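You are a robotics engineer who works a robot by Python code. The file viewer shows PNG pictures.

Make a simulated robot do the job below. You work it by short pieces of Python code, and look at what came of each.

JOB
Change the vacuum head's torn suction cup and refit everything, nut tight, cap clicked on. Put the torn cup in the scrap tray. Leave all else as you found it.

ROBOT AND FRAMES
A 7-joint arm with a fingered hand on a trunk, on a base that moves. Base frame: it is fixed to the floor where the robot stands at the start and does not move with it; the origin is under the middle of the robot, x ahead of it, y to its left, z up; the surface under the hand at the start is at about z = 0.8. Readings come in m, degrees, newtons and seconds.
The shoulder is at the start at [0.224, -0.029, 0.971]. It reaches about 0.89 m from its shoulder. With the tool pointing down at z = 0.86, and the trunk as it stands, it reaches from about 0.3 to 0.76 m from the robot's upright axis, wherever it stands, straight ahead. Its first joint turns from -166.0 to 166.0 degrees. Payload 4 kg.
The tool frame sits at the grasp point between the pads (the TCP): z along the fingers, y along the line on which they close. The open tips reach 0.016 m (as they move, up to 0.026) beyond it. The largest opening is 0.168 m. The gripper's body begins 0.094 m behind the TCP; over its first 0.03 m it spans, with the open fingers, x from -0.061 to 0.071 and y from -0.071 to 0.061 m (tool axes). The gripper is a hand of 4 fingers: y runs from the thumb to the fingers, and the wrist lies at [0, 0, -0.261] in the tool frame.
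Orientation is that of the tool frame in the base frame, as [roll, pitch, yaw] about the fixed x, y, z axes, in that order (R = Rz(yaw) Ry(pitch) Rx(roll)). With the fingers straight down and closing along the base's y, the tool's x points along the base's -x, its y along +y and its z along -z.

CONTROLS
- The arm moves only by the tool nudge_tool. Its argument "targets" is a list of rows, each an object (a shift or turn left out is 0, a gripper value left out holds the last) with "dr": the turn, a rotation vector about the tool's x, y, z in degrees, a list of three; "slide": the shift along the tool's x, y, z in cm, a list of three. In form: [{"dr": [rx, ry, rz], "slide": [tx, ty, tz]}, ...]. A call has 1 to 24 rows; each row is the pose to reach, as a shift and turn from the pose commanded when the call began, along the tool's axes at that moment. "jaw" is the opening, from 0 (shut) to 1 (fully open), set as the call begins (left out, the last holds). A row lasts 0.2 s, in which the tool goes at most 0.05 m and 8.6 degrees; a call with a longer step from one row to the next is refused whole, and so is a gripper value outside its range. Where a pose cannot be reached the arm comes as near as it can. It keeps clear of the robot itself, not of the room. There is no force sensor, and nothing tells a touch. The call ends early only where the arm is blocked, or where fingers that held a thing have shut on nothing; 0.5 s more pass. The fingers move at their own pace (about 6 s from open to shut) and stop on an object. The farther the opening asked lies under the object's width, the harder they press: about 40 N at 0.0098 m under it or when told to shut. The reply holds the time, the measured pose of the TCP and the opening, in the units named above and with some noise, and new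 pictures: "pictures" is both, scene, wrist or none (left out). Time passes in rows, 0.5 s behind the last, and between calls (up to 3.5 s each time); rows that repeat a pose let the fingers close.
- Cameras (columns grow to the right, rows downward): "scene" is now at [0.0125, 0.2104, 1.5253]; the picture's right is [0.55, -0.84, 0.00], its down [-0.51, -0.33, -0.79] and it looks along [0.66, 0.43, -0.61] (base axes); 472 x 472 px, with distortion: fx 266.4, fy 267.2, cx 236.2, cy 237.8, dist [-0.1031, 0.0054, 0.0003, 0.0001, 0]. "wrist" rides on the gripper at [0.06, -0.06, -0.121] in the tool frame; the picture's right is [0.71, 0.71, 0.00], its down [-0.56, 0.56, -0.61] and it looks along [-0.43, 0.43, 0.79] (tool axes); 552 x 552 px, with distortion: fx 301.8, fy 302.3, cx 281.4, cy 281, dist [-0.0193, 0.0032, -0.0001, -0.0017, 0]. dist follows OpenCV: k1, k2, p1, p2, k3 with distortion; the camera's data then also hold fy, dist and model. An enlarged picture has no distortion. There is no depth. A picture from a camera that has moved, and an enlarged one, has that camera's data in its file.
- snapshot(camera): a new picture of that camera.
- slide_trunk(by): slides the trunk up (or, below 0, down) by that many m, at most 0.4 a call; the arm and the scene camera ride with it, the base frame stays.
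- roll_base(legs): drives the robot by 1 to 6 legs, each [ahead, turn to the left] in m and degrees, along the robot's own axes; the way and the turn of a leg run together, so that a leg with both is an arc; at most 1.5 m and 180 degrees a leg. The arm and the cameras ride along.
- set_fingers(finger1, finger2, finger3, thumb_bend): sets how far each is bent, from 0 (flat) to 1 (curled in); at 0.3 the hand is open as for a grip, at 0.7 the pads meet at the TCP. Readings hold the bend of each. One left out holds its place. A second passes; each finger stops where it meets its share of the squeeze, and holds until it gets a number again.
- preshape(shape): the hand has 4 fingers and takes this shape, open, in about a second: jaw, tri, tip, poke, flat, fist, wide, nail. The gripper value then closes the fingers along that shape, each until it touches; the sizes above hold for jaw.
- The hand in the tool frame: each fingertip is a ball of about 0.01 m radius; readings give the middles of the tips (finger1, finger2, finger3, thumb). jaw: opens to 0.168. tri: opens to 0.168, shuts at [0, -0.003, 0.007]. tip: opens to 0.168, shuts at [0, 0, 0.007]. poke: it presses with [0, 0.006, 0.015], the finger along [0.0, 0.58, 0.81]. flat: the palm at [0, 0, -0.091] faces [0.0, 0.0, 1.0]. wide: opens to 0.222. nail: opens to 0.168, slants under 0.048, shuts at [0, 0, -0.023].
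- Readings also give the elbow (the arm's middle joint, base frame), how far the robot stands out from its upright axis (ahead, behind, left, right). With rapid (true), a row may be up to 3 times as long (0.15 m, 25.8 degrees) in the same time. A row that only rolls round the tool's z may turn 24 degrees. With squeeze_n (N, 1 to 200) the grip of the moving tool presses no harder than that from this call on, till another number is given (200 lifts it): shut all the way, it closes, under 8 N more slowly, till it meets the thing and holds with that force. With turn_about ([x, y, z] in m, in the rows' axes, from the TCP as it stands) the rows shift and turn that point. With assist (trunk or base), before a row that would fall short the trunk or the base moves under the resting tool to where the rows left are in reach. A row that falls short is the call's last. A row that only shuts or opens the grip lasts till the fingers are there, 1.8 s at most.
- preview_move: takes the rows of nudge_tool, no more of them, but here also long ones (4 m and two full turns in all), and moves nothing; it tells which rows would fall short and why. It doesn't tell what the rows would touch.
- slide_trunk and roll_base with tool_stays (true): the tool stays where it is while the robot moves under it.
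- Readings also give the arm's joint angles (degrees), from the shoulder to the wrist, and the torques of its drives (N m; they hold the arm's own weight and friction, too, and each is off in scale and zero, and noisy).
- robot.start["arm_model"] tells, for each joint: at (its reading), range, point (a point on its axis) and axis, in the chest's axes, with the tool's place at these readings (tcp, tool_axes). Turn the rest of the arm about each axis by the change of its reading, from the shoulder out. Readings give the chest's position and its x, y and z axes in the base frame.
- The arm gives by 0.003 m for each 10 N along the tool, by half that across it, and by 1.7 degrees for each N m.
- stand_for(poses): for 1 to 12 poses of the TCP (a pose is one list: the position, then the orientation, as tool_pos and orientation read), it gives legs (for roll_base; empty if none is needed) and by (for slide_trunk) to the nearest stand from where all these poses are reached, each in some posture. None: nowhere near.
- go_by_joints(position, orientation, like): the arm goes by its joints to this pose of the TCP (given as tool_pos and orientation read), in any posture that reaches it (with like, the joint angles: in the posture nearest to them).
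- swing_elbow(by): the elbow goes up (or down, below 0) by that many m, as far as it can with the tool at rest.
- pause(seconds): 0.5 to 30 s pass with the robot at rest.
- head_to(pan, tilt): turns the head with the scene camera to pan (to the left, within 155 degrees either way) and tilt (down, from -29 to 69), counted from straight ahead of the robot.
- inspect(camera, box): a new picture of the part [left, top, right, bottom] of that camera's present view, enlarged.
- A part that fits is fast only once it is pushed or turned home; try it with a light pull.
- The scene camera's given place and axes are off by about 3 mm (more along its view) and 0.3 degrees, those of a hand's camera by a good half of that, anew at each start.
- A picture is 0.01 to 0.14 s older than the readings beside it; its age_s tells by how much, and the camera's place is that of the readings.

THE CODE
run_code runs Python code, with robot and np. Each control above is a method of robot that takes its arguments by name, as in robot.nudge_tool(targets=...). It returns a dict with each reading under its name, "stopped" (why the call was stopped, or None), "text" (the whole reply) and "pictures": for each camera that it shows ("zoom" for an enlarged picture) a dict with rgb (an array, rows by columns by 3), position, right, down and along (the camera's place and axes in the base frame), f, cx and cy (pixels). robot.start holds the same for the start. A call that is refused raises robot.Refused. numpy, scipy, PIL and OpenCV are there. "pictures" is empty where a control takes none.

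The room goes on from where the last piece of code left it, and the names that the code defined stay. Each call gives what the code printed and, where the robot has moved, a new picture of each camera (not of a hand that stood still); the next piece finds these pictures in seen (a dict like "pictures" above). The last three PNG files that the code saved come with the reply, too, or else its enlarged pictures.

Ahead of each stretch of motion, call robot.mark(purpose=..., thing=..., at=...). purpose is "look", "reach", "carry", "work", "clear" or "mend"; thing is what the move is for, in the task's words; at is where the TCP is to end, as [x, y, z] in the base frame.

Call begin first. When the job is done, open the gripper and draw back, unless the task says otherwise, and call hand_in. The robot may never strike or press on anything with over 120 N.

Request:
begin()

```text
The code runs in /workdir/runs/start0.
clock: 0.0
tool_pos: [0.4648, 0.115, 1.1273]
orientation: [179.9, -0.1, 180.0]
width: 0.1678
shape: jaw
bend: [0.3, 0.3, 0.3, 0.3]
fingertips: [[0.0928, -0.0002, 0.0065], [0.0, 0.0927, 0.0075], [-0.0929, -0.0003, 0.0071], [0.0003, -0.0931, 0.0077]]
joint angles: [10.0, -40.7, -7.8, 90.6, 0.0, 97.2, -59.2]
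joint torques: [0.0, -0.33, -7.32, -5.88, 0.01, 0.02, -0.01]
elbow: [0.2229, -0.0304, 1.3165]
trunk travel left (down, up): [-0.535, 0.055]
robot x, y, heading: [-0.0011, 0.0021, -0.0]
stands out: [0.569, 0.255, 0.267, 0.267]
chest position: [-0.0006, 0.001, 1.0505]
chest axes: [[1.0, 0.0, 0.0], [0.0, 1.0, -0.0001], [0.0, 0.0001, 1.0]]
head pan, tilt: [33.1, 37.6]
at 0 s; pictures: scene, wrist
```

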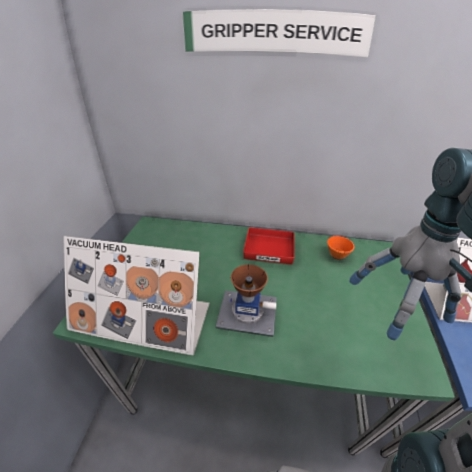

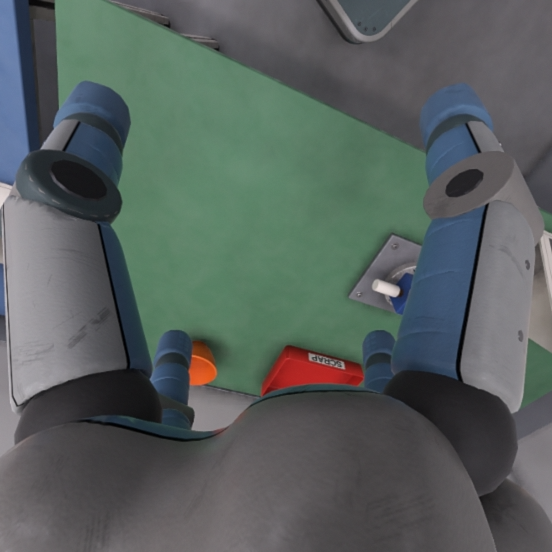

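```python
import numpy as np, cv2
from PIL import Image
print(robot.start.keys())
print(robot.start['arm_model'])
def zoom(cam, box, name):
    r=robot.inspect(camera=cam, box=box)
    p=r['pictures']['zoom']
    Image.fromarray(p['rgb']).save(name)
    return p
z1=zoom('scene',[60,225,205,370],'card.png')
z2=zoom('scene',[205,255,290,340],'head.png')
z3=zoom('scene',[230,195,370,335],'tray.png')
print({k:(v if k!='rgb' else v.shape) for k,v in z1.items()})
```

```text
dict_keys(['stopped', 'text', 'clock', 'tool_pos', 'orientation', 'width', 'shape', 'bend', 'fingertips', 'joint angles', 'joint torques', 'elbow', 'trunk travel left (down, up)', 'robot x, y, heading', 'stands out', 'chest position', 'chest axes', 'head pan, tilt', 'pictures', 'arm_model'])
{'at': [9.96, -40.73, -7.82, 90.63, -0.04, 97.18, -59.18], 'range': [[-164.0, 164.0], [-135.0, 135.0], [-84.0, 118.0], [2.0, 147.0], [-84.0, 84.0], [-115.0, 115.0], [-172.0, 172.0]], 'point': [[0.06, -0.0001, -0.1597], [0.2235, -0.0288, -0.0797], [0.2235, -0.0288, 0.0001], [0.2234, -0.0288, 0.2648], [0.3999, 0.0763, 0.3269], [0.4637, 0.1143, 0.3363], [0.4637, 0.1143, 0.2663]], 'axis': [[0.0, 0.0001, -1.0], [0.0, 0.0001, -1.0], [-0.5117, 0.8591, 0.0], [-0.5117, 0.8591, 0.0], [0.1074, 0.0641, -0.9921], [-0.5124, 0.8587, 0.0], [0.0001, 0.0, -1.0]], 'slides': [False, False, False, False, False, False, False], 'tcp': [0.4637, 0.1143, 0.0755], 'tool_axes': [[-1.0, 0.0, -0.0001], [0.0, 1.0, 0.0], [0.0001, 0.0, -1.0]]}
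{'position': array([0.0125, 0.2104, 1.5253]), 'right': array([ 0.5464, -0.8375,  0.    ]), 'down': array([-0.5116, -0.3338, -0.7917]), 'along': array([ 0.6631,  0.4326, -0.6109]), 'f': 784.9, 'cx': 563.9, 'cy': 44.8, 'age_s': 0.045, 'rgb': (472, 472, 3)}
at 0 s; pictures: card.png, head.png, tray.png
```

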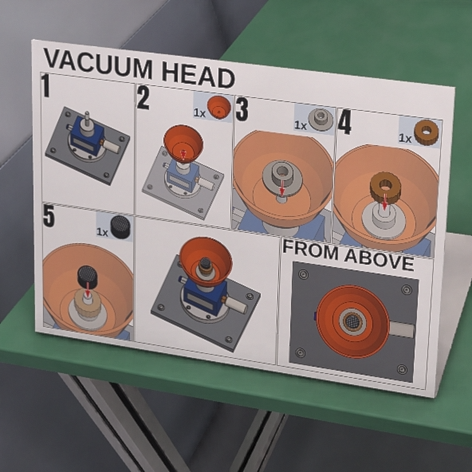

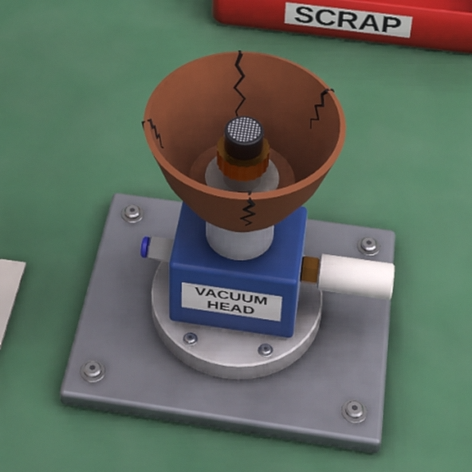

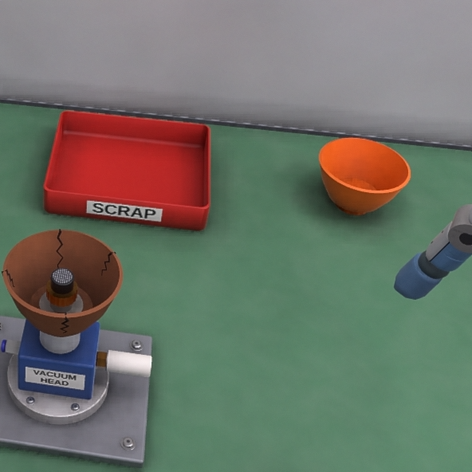

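```python
def zoomup(cam, box, name, s=2):
    r=robot.inspect(camera=cam, box=box)
    p=r['pictures']['zoom']
    im=Image.fromarray(p['rgb']); im=im.resize((im.width*s,im.height*s),Image.BICUBIC); im.save(name)
    return p
a=zoomup('scene',[62,240,132,310],'c1.png')
b=zoomup('scene',[125,245,200,320],'c2.png')
c=zoomup('scene',[62,280,142,360],'c3.png')
```

```text
at 0 s; pictures: c1.png, c2.png, c3.png
```

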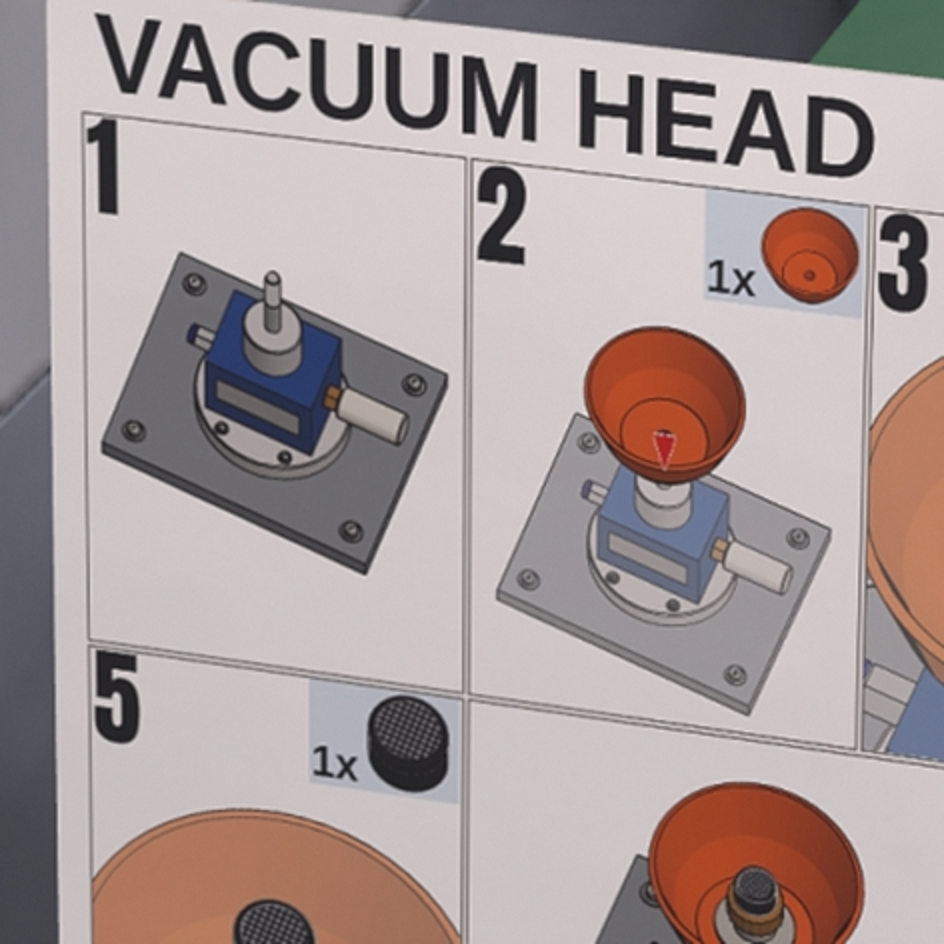

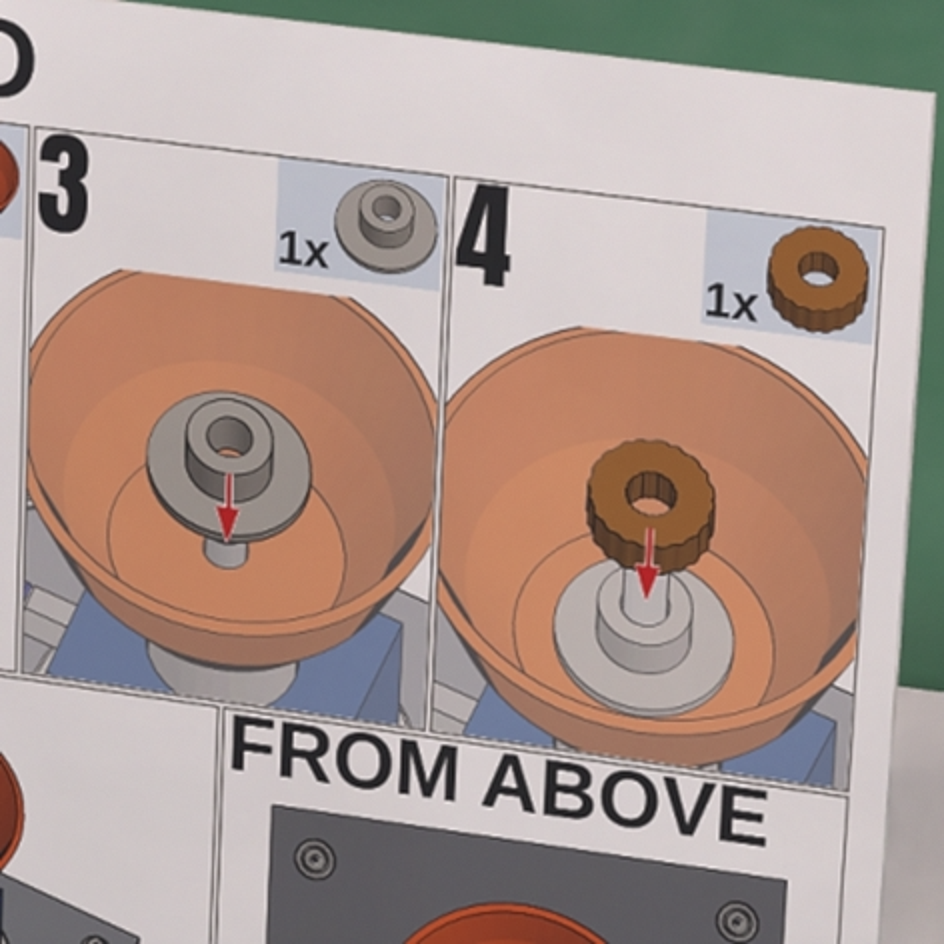

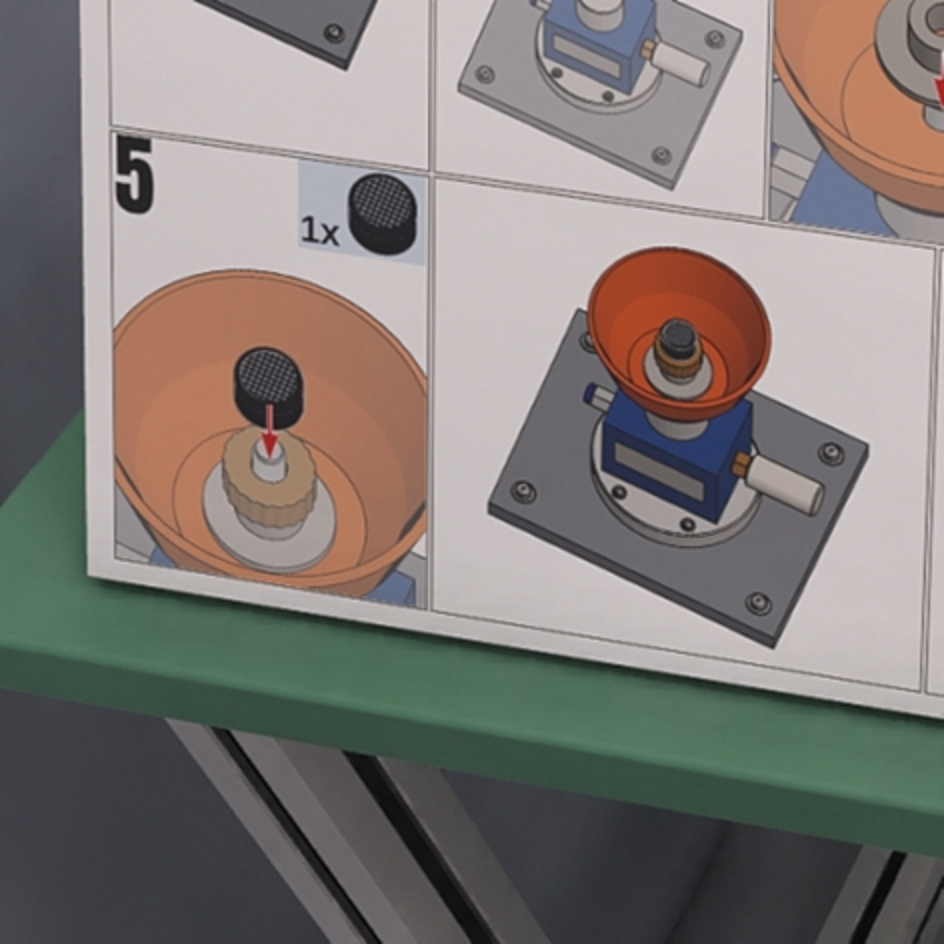

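```python
d=zoomup('scene',[135,295,200,360],'c4.png')
zh=zoomup('scene',[222,258,277,313],'h1.png')
zc=zoomup('scene',[315,222,365,272],'h2.png')
for z in (zh,zc): print({k:(v if k!='rgb' else v.shape) for k,v in z.items()})
```

```text
{'position': array([0.0125, 0.2104, 1.5253]), 'right': array([ 0.5464, -0.8375,  0.    ]), 'down': array([-0.5116, -0.3338, -0.7917]), 'along': array([ 0.6631,  0.4326, -0.6109]), 'f': 2260.1, 'cx': 121.5, 'cy': -171.0, 'age_s': 0.045, 'rgb': (472, 472, 3)}
{'position': array([0.0125, 0.2104, 1.5253]), 'right': array([ 0.5464, -0.8375,  0.    ]), 'down': array([-0.5116, -0.3338, -0.7917]), 'along': array([ 0.6631,  0.4326, -0.6109]), 'f': 2378.6, 'cx': -710.0, 'cy': 151.7, 'age_s': 0.045, 'rgb': (472, 472, 3)}
at 0 s; pictures: c4.png, h1.png, h2.png
```

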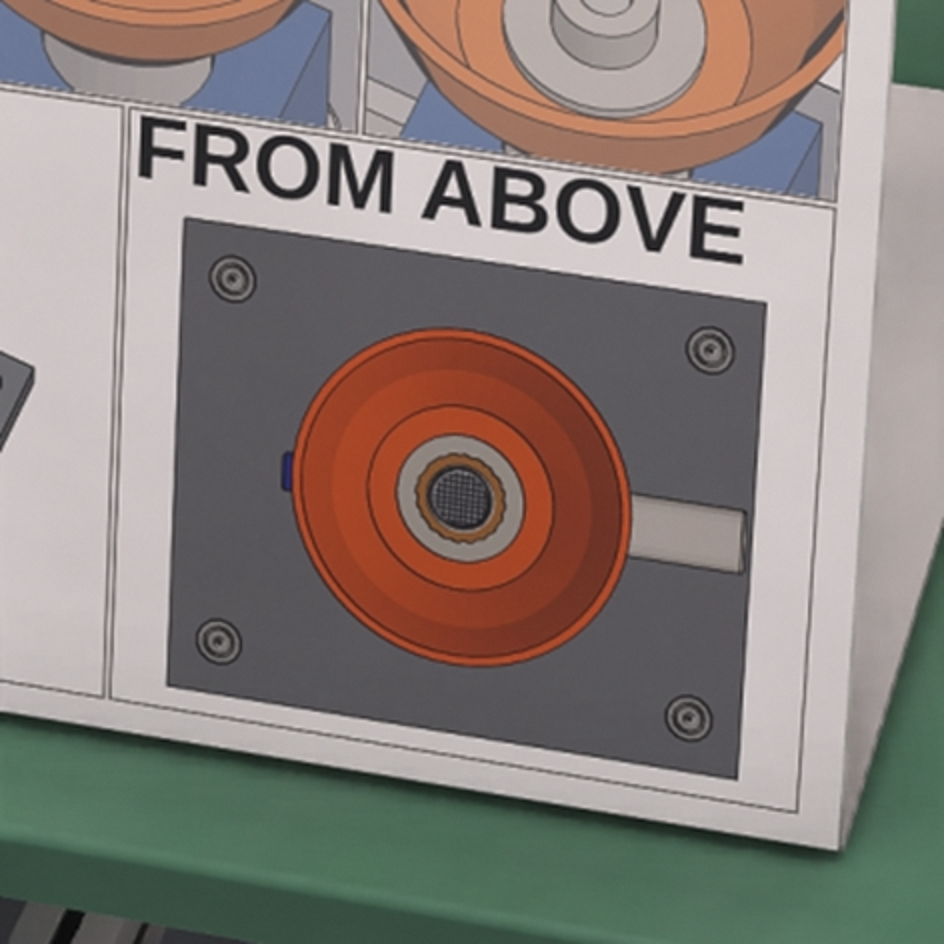

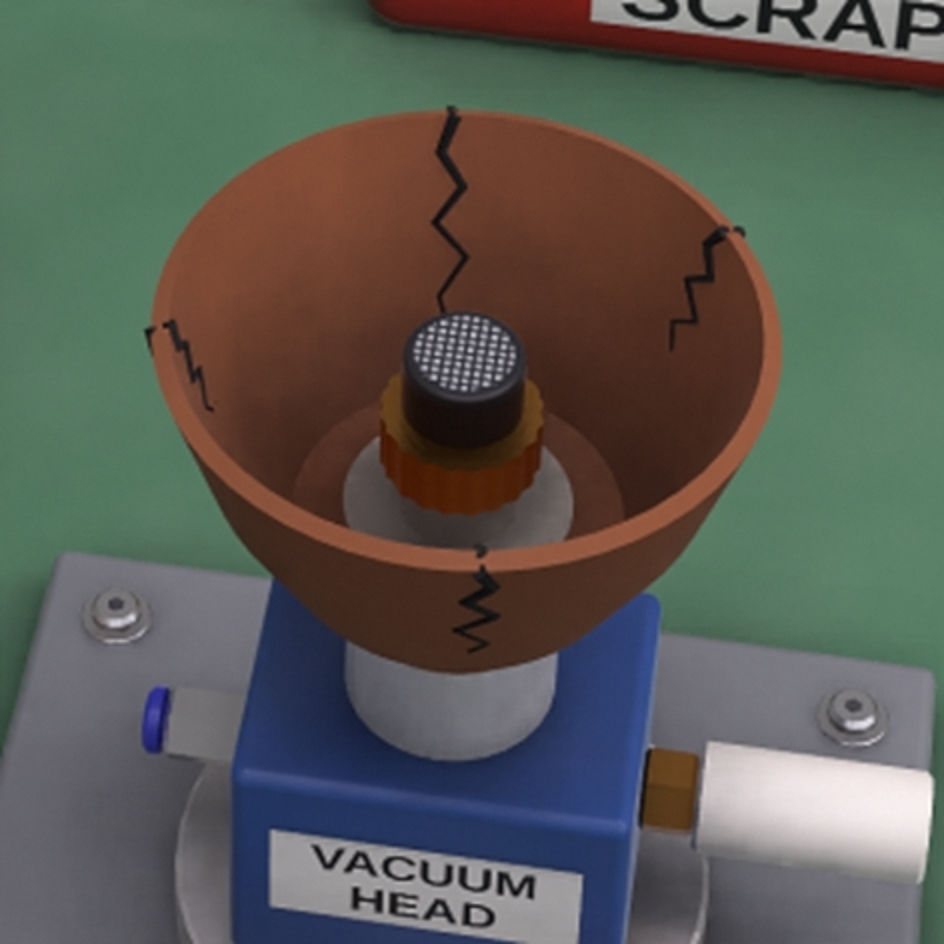

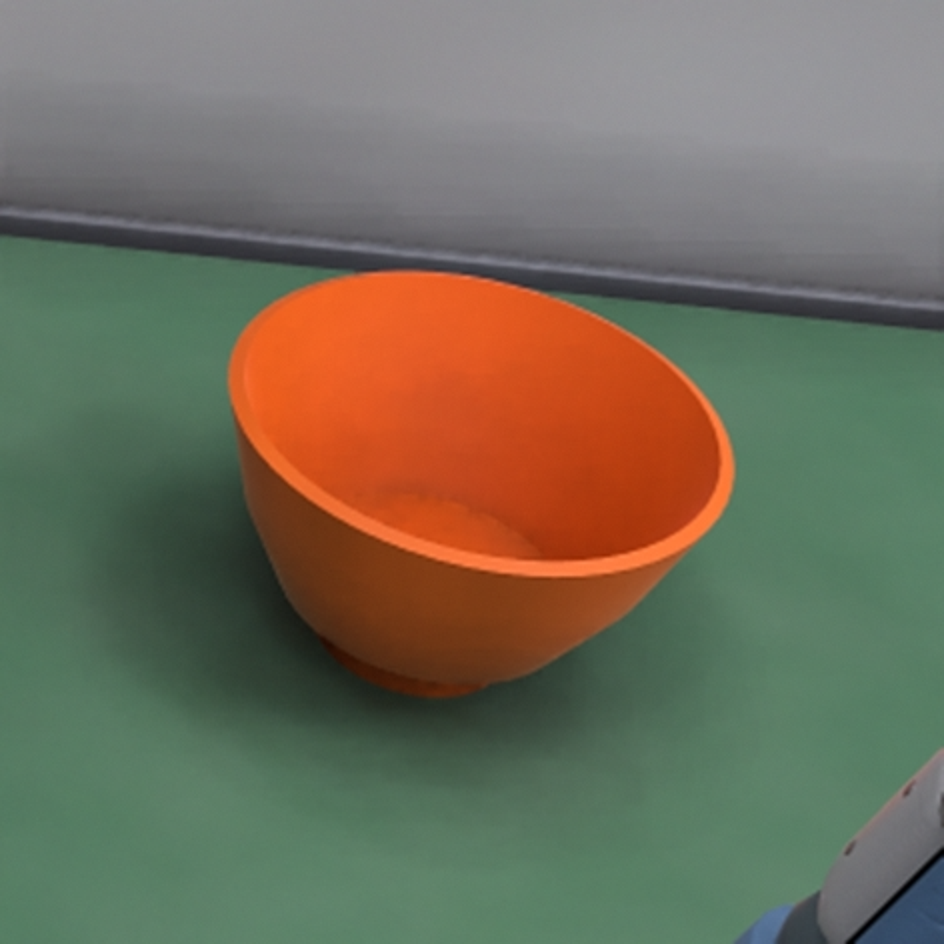

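```python
from scipy.spatial.transform import Rotation as Rot
from scipy.optimize import least_squares
np.set_printoptions(precision=4,suppress=True,linewidth=160)
def ray(p,u,v):
    if 'dist' in p:
        K=np.array([[p['f'],0,p['cx']],[0,p.get('fy',p['f']),p['cy']],[0,0,1]])
        x,y=cv2.undistortPoints(np.array([[[u,v]]],float),K,np.array(p['dist'],float))[0,0]
    else:
        x=(u-p['cx'])/p['f']; y=(v-p['cy'])/p['f']
    d=p['right']*x+p['down']*y+p['along']
    return np.array(p['position']),d/np.linalg.norm(d)
def proj(p,X):
    X=np.atleast_2d(X)-p['position']
    x=X@p['right']/(X@p['along']); y=X@p['down']/(X@p['along'])
    if 'dist' in p:
        k1,k2,p1,p2,k3=p['dist']; r2=x*x+y*y; k=1+k1*r2+k2*r2*r2+k3*r2**3
        x,y=x*k+2*p1*x*y+p2*(r2+2*x*x), y*k+p1*(r2+2*y*y)+2*p2*x*y
    return np.stack([x*p['f']+p['cx'],y*p.get('fy',p['f'])+p['cy']],1)
def onz(p,u,v,z):
    o,d=ray(p,u,v); return o+d*(z-o[2])/d[2]
def tri(*obs):
    A=np.zeros((3,3));b=np.zeros(3);R=[]
    for p,u,v in obs:
        o,d=ray(p,u,v);M=np.eye(3)-np.outer(d,d);A+=M;b+=M@o;R.append((o,M))
    X=np.linalg.solve(A,b);return X,[np.linalg.norm(M@(X-o)) for o,M in R]
w1=zoomup('wrist',[335,225,435,325],'w1.png')
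w2=zoomup('wrist',[250,320,380,420],'w2.png')
w3=zoomup('wrist',[160,325,240,405],'w3.png')
S0=robot.start['pictures']['scene'];W0=robot.start['pictures']['wrist']
for z in (S0,W0,w1): print({k:(v if k!='rgb' else v.shape) for k,v in z.items()})
```

```text
{'position': array([0.0125, 0.2104, 1.5253]), 'right': array([ 0.5464, -0.8375,  0.    ]), 'down': array([-0.5116, -0.3338, -0.7917]), 'along': array([ 0.6631,  0.4326, -0.6109]), 'f': 266.4, 'cx': 236.2, 'cy': 237.8, 'fy': 267.2, 'dist': array([-0.1031,  0.0054,  0.0003,  0.0001,  0.    ]), 'model': 'radial', 'age_s': 0.045, 'rgb': (472, 472, 3)}
{'position': array([0.4022, 0.0538, 1.2477]), 'right': array([-0.7073,  0.7069,  0.0006]), 'down': array([0.5586, 0.5584, 0.6133]), 'along': array([ 0.4332,  0.4341, -0.7898]), 'f': 301.8, 'cx': 281.4, 'cy': 281.0, 'fy': 302.3, 'dist': array([-0.0193,  0.0032, -0.0001, -0.0017,  0.    ]), 'model': 'radial', 'age_s': 0.049, 'rgb': (552, 552, 3)}
{'position': array([0.4022, 0.0538, 1.2477]), 'right': array([-0.7073,  0.7069,  0.0006]), 'down': array([0.5586, 0.5584, 0.6133]), 'along': array([ 0.4332,  0.4341, -0.7898]), 'f': 1647.5, 'cx': -293.4, 'cy': 308.9, 'age_s': 0.049, 'rgb': (552, 552, 3)}
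at 0 s; pictures: w1.png, w2.png, w3.png
```

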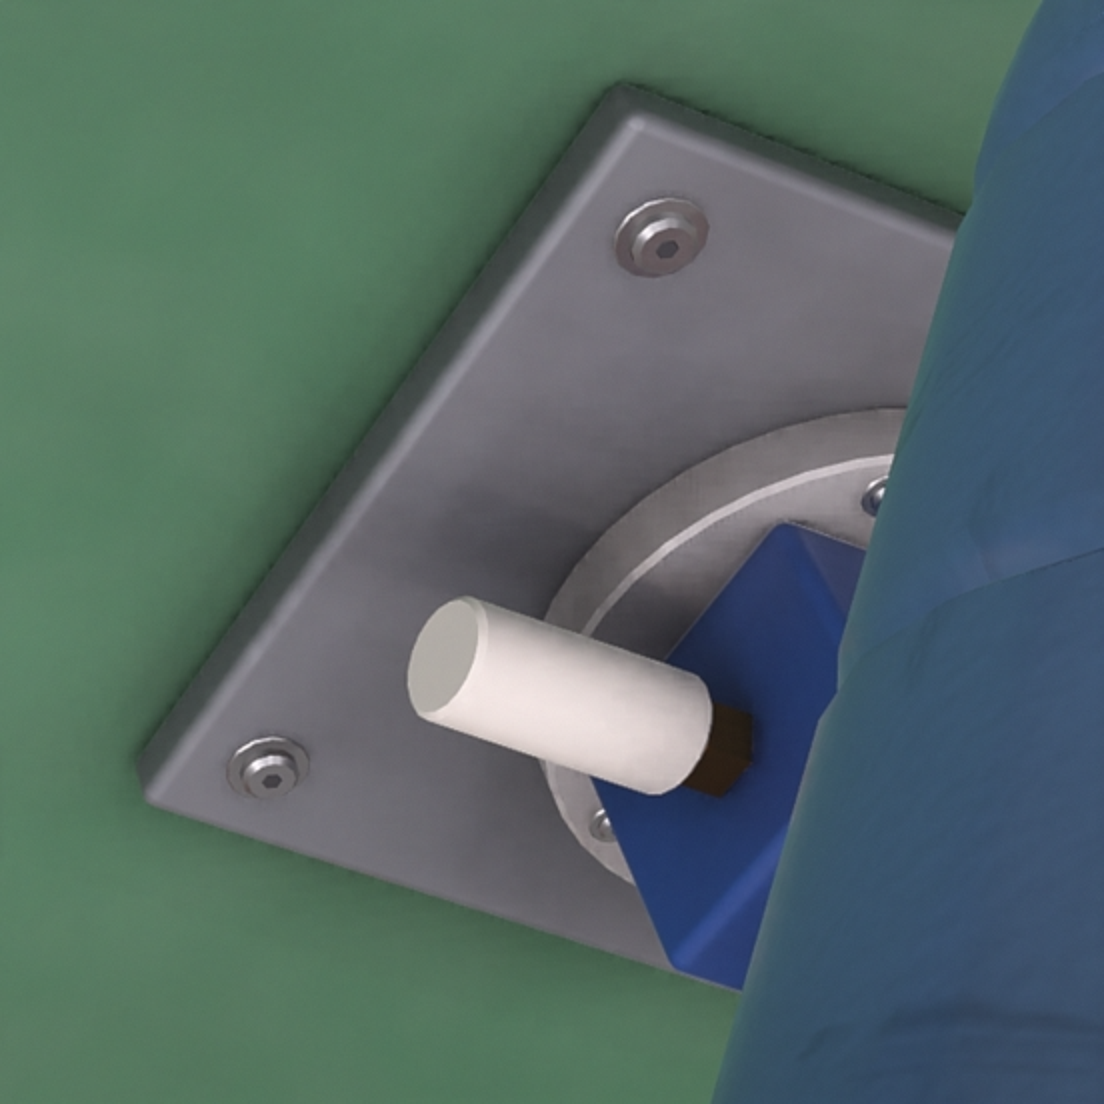

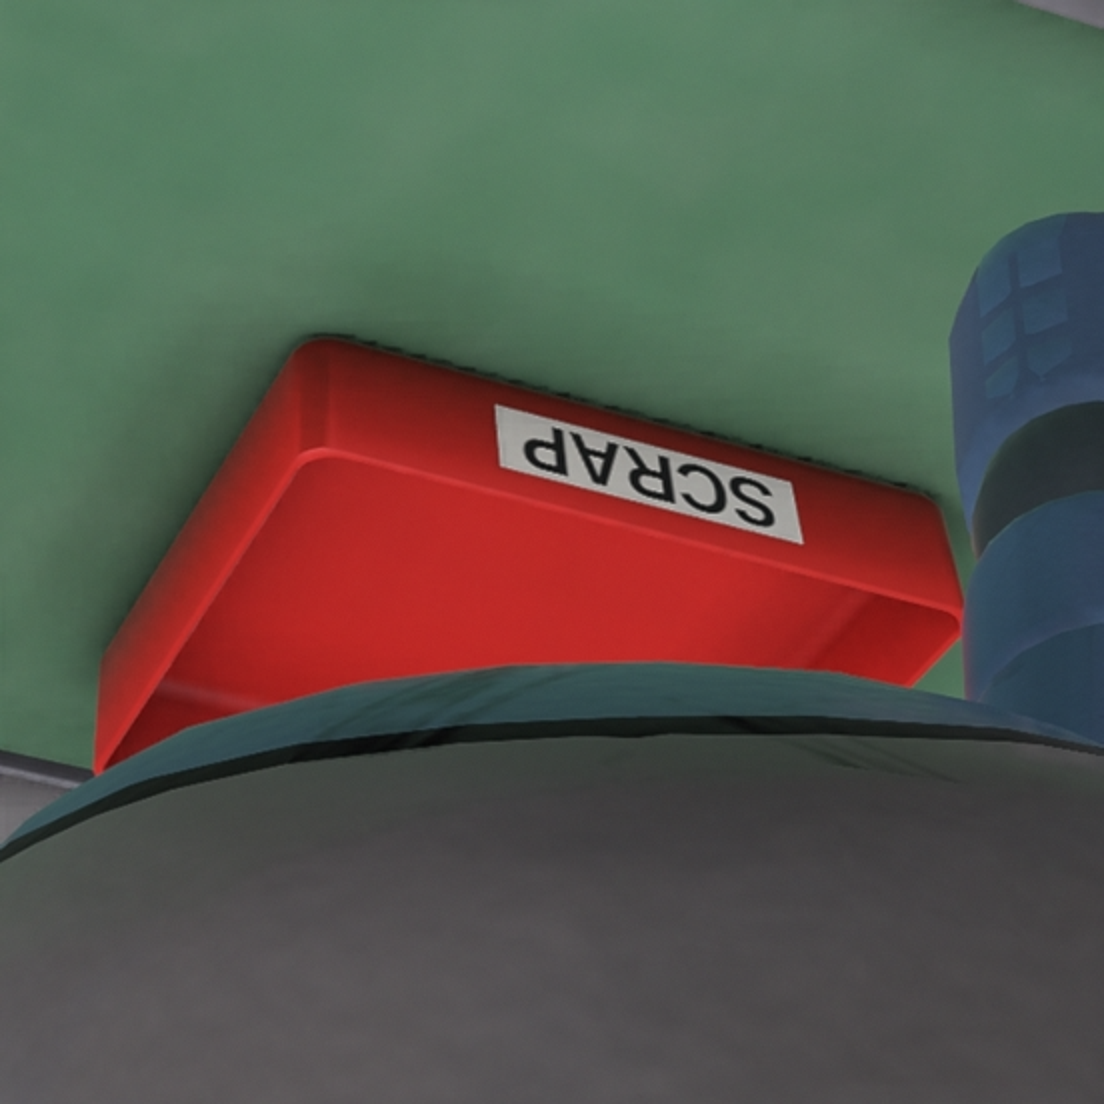

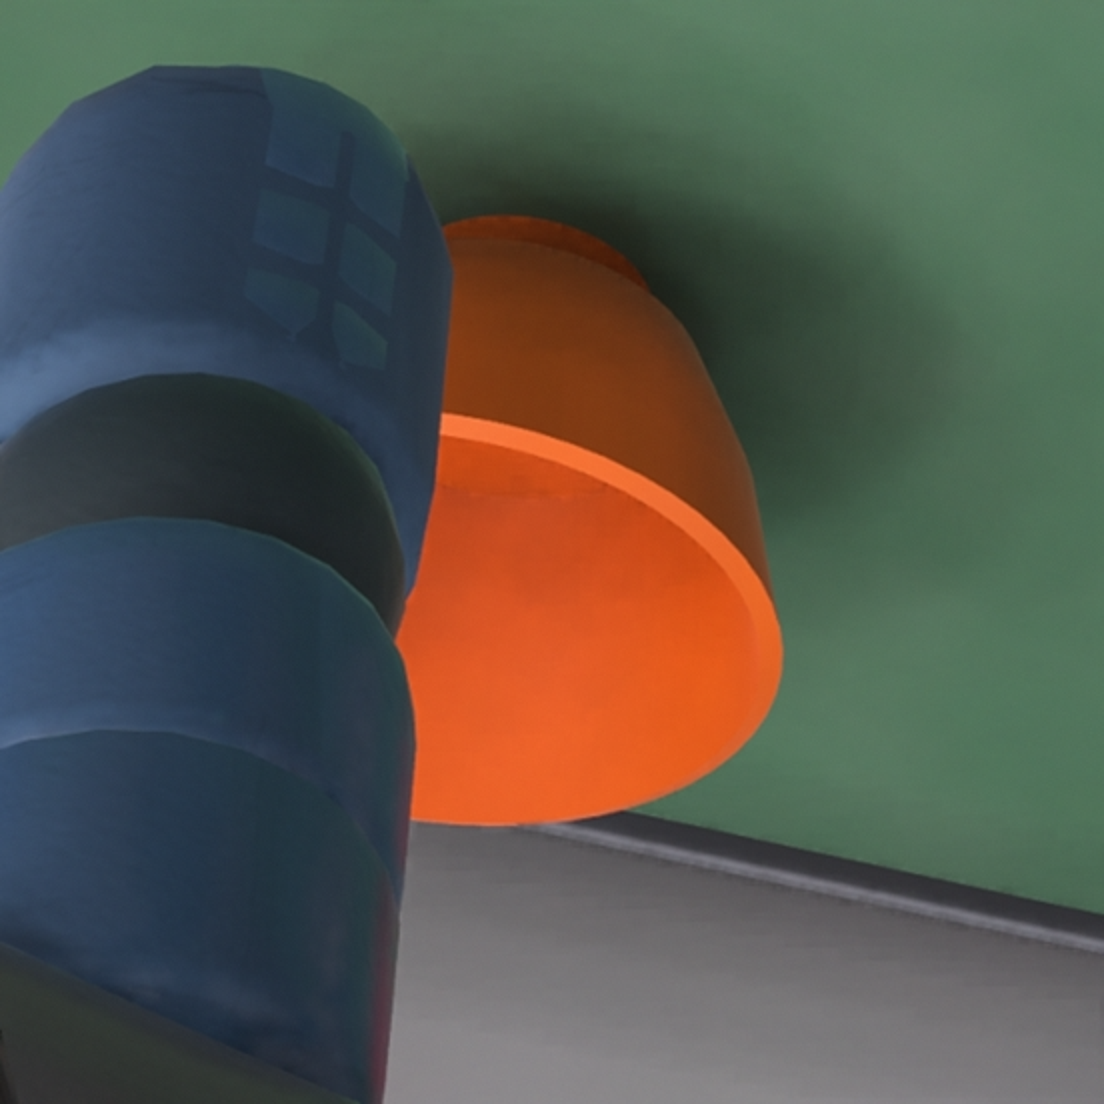

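```python
def h(u,v): return (u/2-0.25, v/2-0.25)
A,e=tri((z2,353.5,408.5),(w1,*h(667,249)));print('screw near right',A,e)
B,e=tri((z2,368.7,243),(w1,*h(272,781)));print('screw far right',B,e)
B,e=tri((zh,*h(852,705)),(w1,*h(272,781)));print('screw far right',B,e)
print('label', tri((z3,161.5,208.5),(w2,*h(500,465))), tri((z3,87,200.5),(w2,*h(803,544))))
zs=(A[2]+B[2])/2
sc=[onz(z2,u,v,zs) for u,v in [(353.5,408.5),(368.7,243),(131.5,210.5),(92,368.5)]]
print(np.array(sc)); C=np.mean(sc,0);print('centre',C)
# axis of the head
def on_axis(p,u,v,xy):
    o,d=ray(p,u,v); t=np.dot(np.array(xy[:2])-o[:2],d[:2])/np.dot(d[:2],d[:2]); X=o+t*d; return X
print('cap top',on_axis(zh,*h(465,353),C))
def fitcircle(obs,x0,fixed={}):
    # obs list of (p,[(u,v)..]); params cx,cy,z,r
    free=[i for i in range(4) if i not in fixed]
    def full(x):
        q=np.zeros(4); q[free]=x
        for i,v in fixed.items(): q[i]=v
        return q
    def res(x):
        q=full(x);out=[]
        th=np.linspace(0,2*np.pi,2001)
        P=np.stack([q[0]+q[3]*np.cos(th),q[1]+q[3]*np.sin(th),np.full_like(th,q[2])],1)
        for p,pts in obs:
            uv=proj(p,P)
            for u,v in pts:
                d=np.linalg.norm(uv[:-1]-[u,v],axis=1);i=d.argmin();t=uv[i+1]-uv[i];t/=np.linalg.norm(t)
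                w=np.array([u,v])-uv[i];out.append(t[0]*w[1]-t[1]*w[0])
        return np.array(out)
    r=least_squares(res,np.array(x0)[free],x_scale=0.001,diff_step=1e-5)
    return full(r.x),np.sqrt(np.mean(r.fun**2))
rim=[h(*q) for q in [(470,109),(152,325),(781,350),(470,571),(300,149),(650,158),(250,492),(700,490)]]
print(fitcircle([(zh,rim)],[C[0],C[1],0.93,0.05],{0:C[0]}))
rn=[h(*q) for q in [(410,270),(229,378),(735,468),(560,577),(600,317),(350,524)]]
rw=[h(*q) for q in [(445,413),(600,455),(720,531),(783,650),(700,781),(480,826)]]
print(fitcircle([(zc,rn),(w3,rw)],[0.9,0.3,0.86,0.05]))
```

```text
screw near right [0.4551 0.3794 0.8145] [np.float64(0.002431057604519734), np.float64(0.0024310576045197285)]
screw far right [0.5623 0.4251 0.8144] [np.float64(0.0027578234572909355), np.float64(0.0027578234572909273)]
screw far right [0.5627 0.4256 0.8142] [np.float64(0.0030561039139896267), np.float64(0.003056103913989685)]
label (array([0.7511, 0.4897, 0.8266]), [np.float64(0.0038330229852815653), np.float64(0.0038330229852816767)]) (array([0.7138, 0.5715, 0.8281]), [np.float64(0.0033785818411868214), np.float64(0.003378581841187075)])
[[0.4574 0.3812 0.8143]
 [0.5655 0.4269 0.8143]
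 [0.5068 0.5641 0.8143]
 [0.3991 0.5176 0.8143]]
centre [0.4822 0.4725 0.8143]
cap top [0.4825 0.472  0.9621]
(array([0.4822, 0.4718, 0.9689, 0.0527]), np.float64(1.9608086580076534))
(array([0.9298, 0.3048, 0.8551, 0.0552]), np.float64(6.968179507039458))
at 0 s; pictures: none, as the robot has not moved
```

```python
zz=zoomup('scene',[335,205,472,345],'hand.png')
for nm,(u,v) in dict(fl=(54,333),fr=(455,398),mid=(250,374),bl=(140,215),br=(395,241),trayFL=(243,252),trayFR=(294,256),trayBL=(249,227),trayBR=(295,230),cardL=(67,331),cardR=(193,354),cardB=(209,303),blue=(466,408)).items():
    print(nm,onz(S0,u,v,0.8))
for nm,(u,v) in dict(FL=(45,188),FR=(209,206),BL=(62,111),BR=(211,124)).items():
    print(nm,onz(z3,u,v,0.835))
print(onz(z3,206,229,0.8),onz(z3,46,211,0.8))
print(onz(W0,360,40,0.25), onz(W0,360,40,0.35))
for yaw in (180,):
  poses=[[0.482,0.472,0.92,180,0,yaw],[0.482,0.472,1.06,180,0,yaw],[0.93,0.305,0.84,180,0,yaw],[0.93,0.305,0.95,180,0,yaw],[0.80,0.56,0.85,180,0,yaw],[0.80,0.56,0.95,180,0,yaw],[0.55,0.25,0.81,180,0,yaw]]
  print(robot.stand_for(poses=poses))
```

```text
fl [0.0654 0.9407 0.8   ]
fr [ 0.531  -0.1583  0.8   ]
mid [0.3122 0.361  0.8   ]
bl [0.6908 1.2382 0.8   ]
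br [1.1759 0.1043 0.8   ]
trayFL [0.7343 0.6474 0.8   ]
trayFR [0.8274 0.458  0.8   ]
trayBL [0.9021 0.7189 0.8   ]
trayBR [0.9991 0.5271 0.8   ]
cardL [0.0964 0.9117 0.8   ]
cardR [0.2721 0.529  0.8   ]
cardB [0.4458 0.6036 0.8   ]
blue [ 0.5154 -0.1911  0.8   ]
FL [0.7035 0.6248 0.835 ]
FR [0.7827 0.4427 0.835 ]
BL [0.8547 0.691  0.835 ]
BR [0.9387 0.5069 0.835 ]
[0.7806 0.4407 0.8   ] [0.7017 0.6215 0.8   ]
[0.2427 0.1862 0.25  ] [0.2587 0.1729 0.35  ]
{'stopped': None, 'text': 'legs: None\nby: None', 'legs': None, 'by': None, 'pictures': {}}
at 0 s; pictures: scene, wrist, hand.png
```

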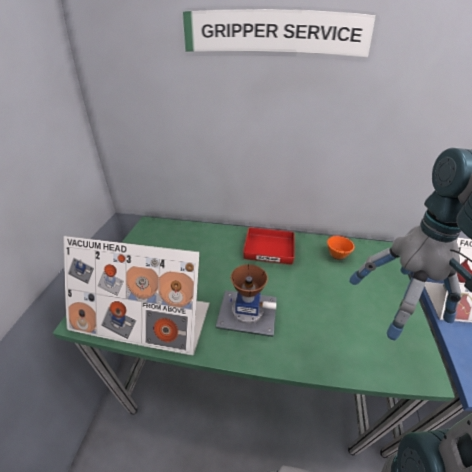

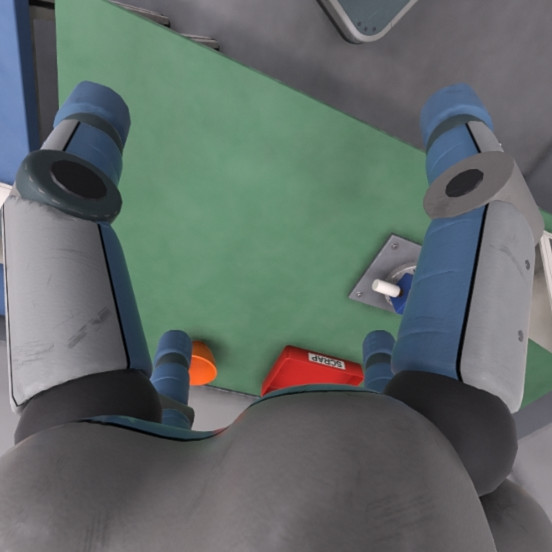

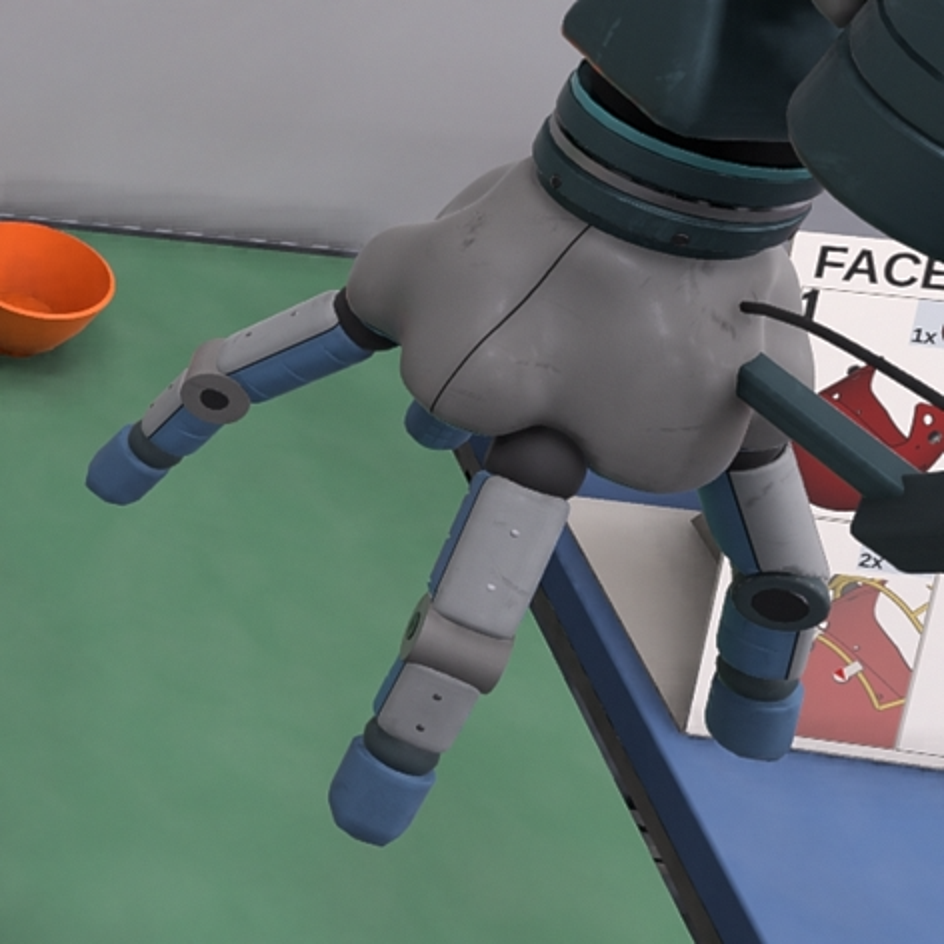

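```python
AM=robot.start['arm_model']
def fk(q,all=False):
    R=np.eye(3);t=np.zeros(3);pts=[]
    for i in range(7):
        p=np.array(AM['point'][i]);a=np.array(AM['axis'][i]);a=a/np.linalg.norm(a)
        pts.append(R@p+t)
        Ri=Rot.from_rotvec(a*np.radians(q[i]-AM['at'][i])).as_matrix()
        t=t+R@(p-Ri@p);R=R@Ri
    T=R@np.array(AM['tcp'])+t;Rt=R@np.array(AM['tool_axes']).T
    return (T,Rt,np.array(pts)) if all else (T,Rt)
print(fk(robot.start['joint angles'],True))
H=[[0.482,0.472,0.92,180,0,180],[0.482,0.472,1.06,180,0,180]]
N=[[0.93,0.305,0.84,180,0,180],[0.93,0.305,0.92,180,0,180]]
T=[[0.81,0.56,0.85,180,0,180],[0.81,0.56,0.92,180,0,180]]
for nm,ps in dict(H=H,N=N,T=T,HT=H+T,HN=H+N,NT=N+T,HNT=H+N+T).items():
    r=robot.stand_for(poses=ps);print(nm,r['legs'],r['by'])
print(fk([0,0,0,90,0,90,0],True))
```

```text
(array([0.4639, 0.1139, 0.0755]), array([[-1.    ,  0.0016, -0.0001],
       [ 0.0016,  1.    , -0.    ],
       [ 0.0001, -0.    , -1.    ]]), array([[ 0.06  , -0.0001, -0.1597],
       [ 0.2235, -0.0289, -0.0797],
       [ 0.2235, -0.0289,  0.0001],
       [ 0.2235, -0.0289,  0.2648],
       [ 0.4001,  0.076 ,  0.3269],
       [ 0.464 ,  0.1139,  0.3363],
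       [ 0.4639,  0.1139,  0.2663]]))
H [[0.0, 71.6], [0.2372, 0.0], [0.0, -71.6]] 0.0
N [[0.0, 21.8], [0.4039, 0.0], [0.0, -6.8]] -0.2
T [[0.0, 51.3], [0.4802, 0.0], [0.0, -21.3]] -0.2
HT None None
HN None None
NT [[0.0, 31.0], [0.4373, 0.0], [0.0, -1.0]] -0.2
HNT None None
(array([ 0.5483, -0.    ,  0.0375]), array([[-0.0002,  1.    , -0.0001],
       [ 1.    ,  0.0002,  0.0001],
       [ 0.0001, -0.0001, -1.    ]]), array([[ 0.06  , -0.0001, -0.1597],
       [ 0.226 , -0.0001, -0.0797],
       [ 0.226 , -0.0001,  0.0001],
       [ 0.2619, -0.    ,  0.2624],
       [ 0.4735, -0.    ,  0.2982],
       [ 0.5484, -0.0001,  0.2983],
       [ 0.5484, -0.0001,  0.2283]]))
at 0 s; pictures: scene, wrist
```

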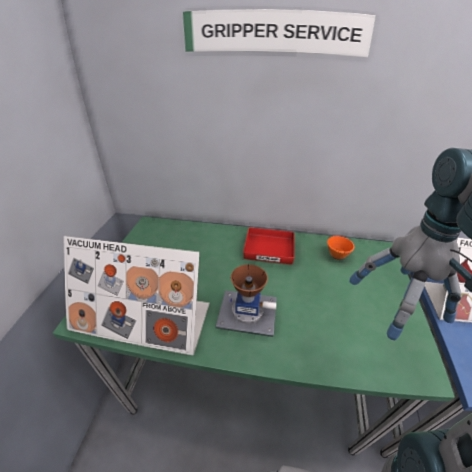

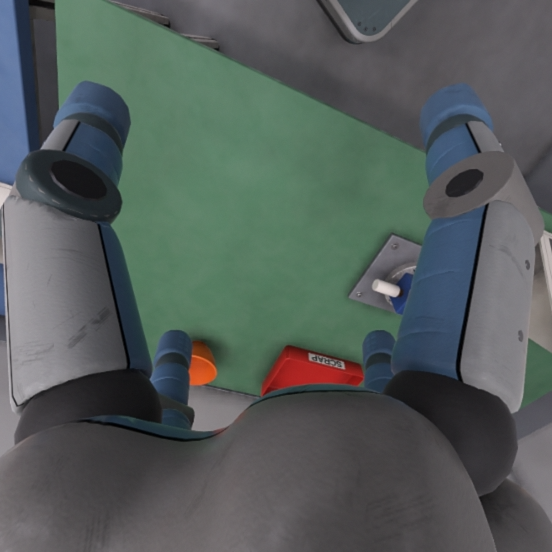

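```python
robot.mark(purpose="look",thing="room between the robot and the table",at=[0.465,0.115,1.127])
r=robot.head_to(pan=-15,tilt=69)
S1=r['pictures']['scene']
Image.fromarray(S1['rgb']).resize((944,944),Image.BICUBIC).save('s1.png')
print(r['text']);print({k:(v if k!='rgb' else v.shape) for k,v in S1.items()})
```

```text
clock: 1.6
tool_pos: [0.4649, 0.115, 1.1273]
orientation: [179.9, -0.1, 180.0]
width: 0.1678
shape: jaw
bend: [0.3, 0.3, 0.3, 0.3]
fingertips: [[0.0928, -0.0002, 0.0065], [0.0, 0.0927, 0.0075], [-0.0929, -0.0003, 0.0071], [0.0003, -0.0931, 0.0077]]
joint angles: [10.0, -40.7, -7.8, 90.6, 0.0, 97.2, -59.2]
joint torques: [0.09, -0.24, -7.4, -5.7, -0.02, 0.01, 0.0]
elbow: [0.2229, -0.0304, 1.3165]
trunk travel left (down, up): [-0.535, 0.055]
robot x, y, heading: [-0.0011, 0.0021, -0.0]
stands out: [0.569, 0.255, 0.267, 0.267]
chest position: [-0.0006, 0.001, 1.0505]
chest axes: [[1.0, 0.0, 0.0], [0.0, 1.0, -0.0001], [0.0, 0.0001, 1.0]]
head pan, tilt: [-15.0, 68.8]
{'position': array([-0.006 ,  0.1487,  1.4856]), 'right': array([-0.2592, -0.9658,  0.0001]), 'down': array([-0.9005,  0.2416, -0.3615]), 'along': array([ 0.3491, -0.0938, -0.9324]), 'f': 266.4, 'cx': 236.2, 'cy': 237.8, 'fy': 267.2, 'dist': array([-0.1031,  0.0054,  0.0003,  0.0001,  0.    ]), 'model': 'radial', 'age_s': 0.038, 'rgb': (472, 472, 3)}
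at 2 s; pictures: scene, wrist, s1.png
```

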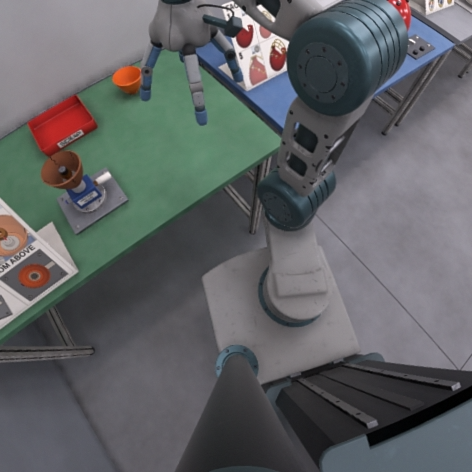

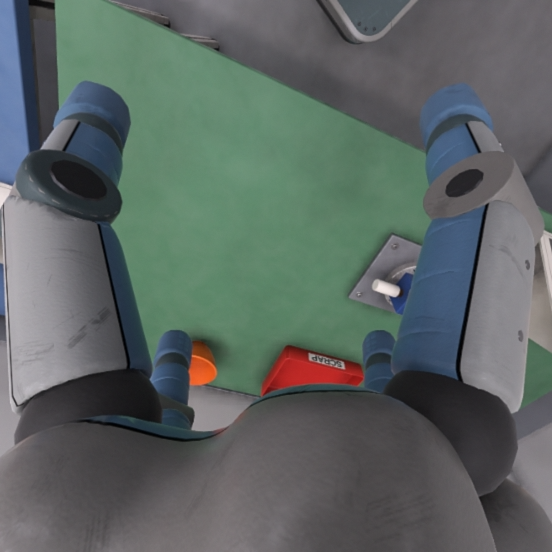

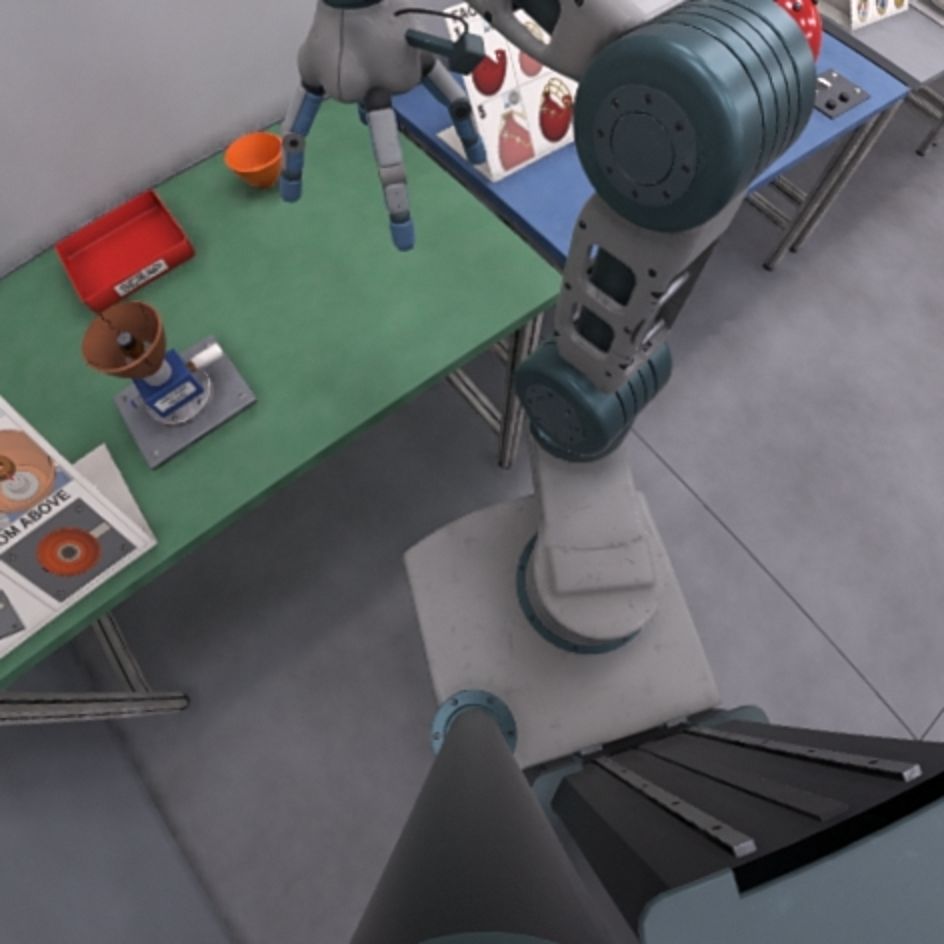

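```python
print('joint1 ring centre',on_axis(S1,*h(585,585),[0.06,0]))
for z in (0.82,0.85,0.88):
    print(z,[onz(S1,*h(*q),z) for q in [(405,555),(530,494),(645,492),(718,705),(475,732)]])
n=np.array([np.cos(np.radians(23)),np.sin(np.radians(23)),0]);t=np.array([-n[1],n[0],0])
def nt(X): return np.array([X@n,X@t,X[2]])
print('leg',nt(onz(S1,*h(506,467),0)),nt(onz(S1,*h(187,702),0)))
print('edge',[nt(onz(S1,*h(*q),0.8)) for q in [(555,296),(300,463),(0,683)]])
print('edgeW',[nt(onz(W0,*q,0.8)) for q in [(100,0),(420,150)]])
za=zoomup('wrist',[300,0,440,140],'wb.png')
zb=zoomup('scene',[190,200,370,380],'sb.png')
zh1=zoomup('scene',[30,140,130,240],'sh.png')
```

```text
joint1 ring centre [ 0.0592 -0.0004  0.8833]
0.82 [array([0.162, 0.193, 0.82 ]), array([0.1991, 0.0153, 0.82  ]), array([ 0.1615, -0.1349,  0.82  ]), array([-0.1146, -0.125 ,  0.82  ]), array([-0.0622,  0.1612,  0.82  ])]
0.85 [array([0.1544, 0.191 , 0.85  ]), array([0.1899, 0.0213, 0.85  ]), array([ 0.154 , -0.1222,  0.85  ]), array([-0.1097, -0.1127,  0.85  ]), array([-0.0597,  0.1607,  0.85  ])]
0.88 [array([0.1468, 0.189 , 0.88  ]), array([0.1806, 0.0273, 0.88  ]), array([ 0.1464, -0.1094,  0.88  ]), array([-0.1048, -0.1003,  0.88  ]), array([-0.0572,  0.1601,  0.88  ])]
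leg [ 0.4679 -0.3123  0.    ] [0.4682 0.79   0.    ]
edge [array([ 0.4253, -0.3206,  0.8   ]), array([0.4276, 0.1552, 0.8   ]), array([0.4183, 0.6542, 0.8   ])]
edgeW [array([ 0.4253, -0.3083,  0.8   ]), array([0.4227, 0.1172, 0.8   ])]
at 2 s; pictures: wb.png, sb.png, sh.png
```

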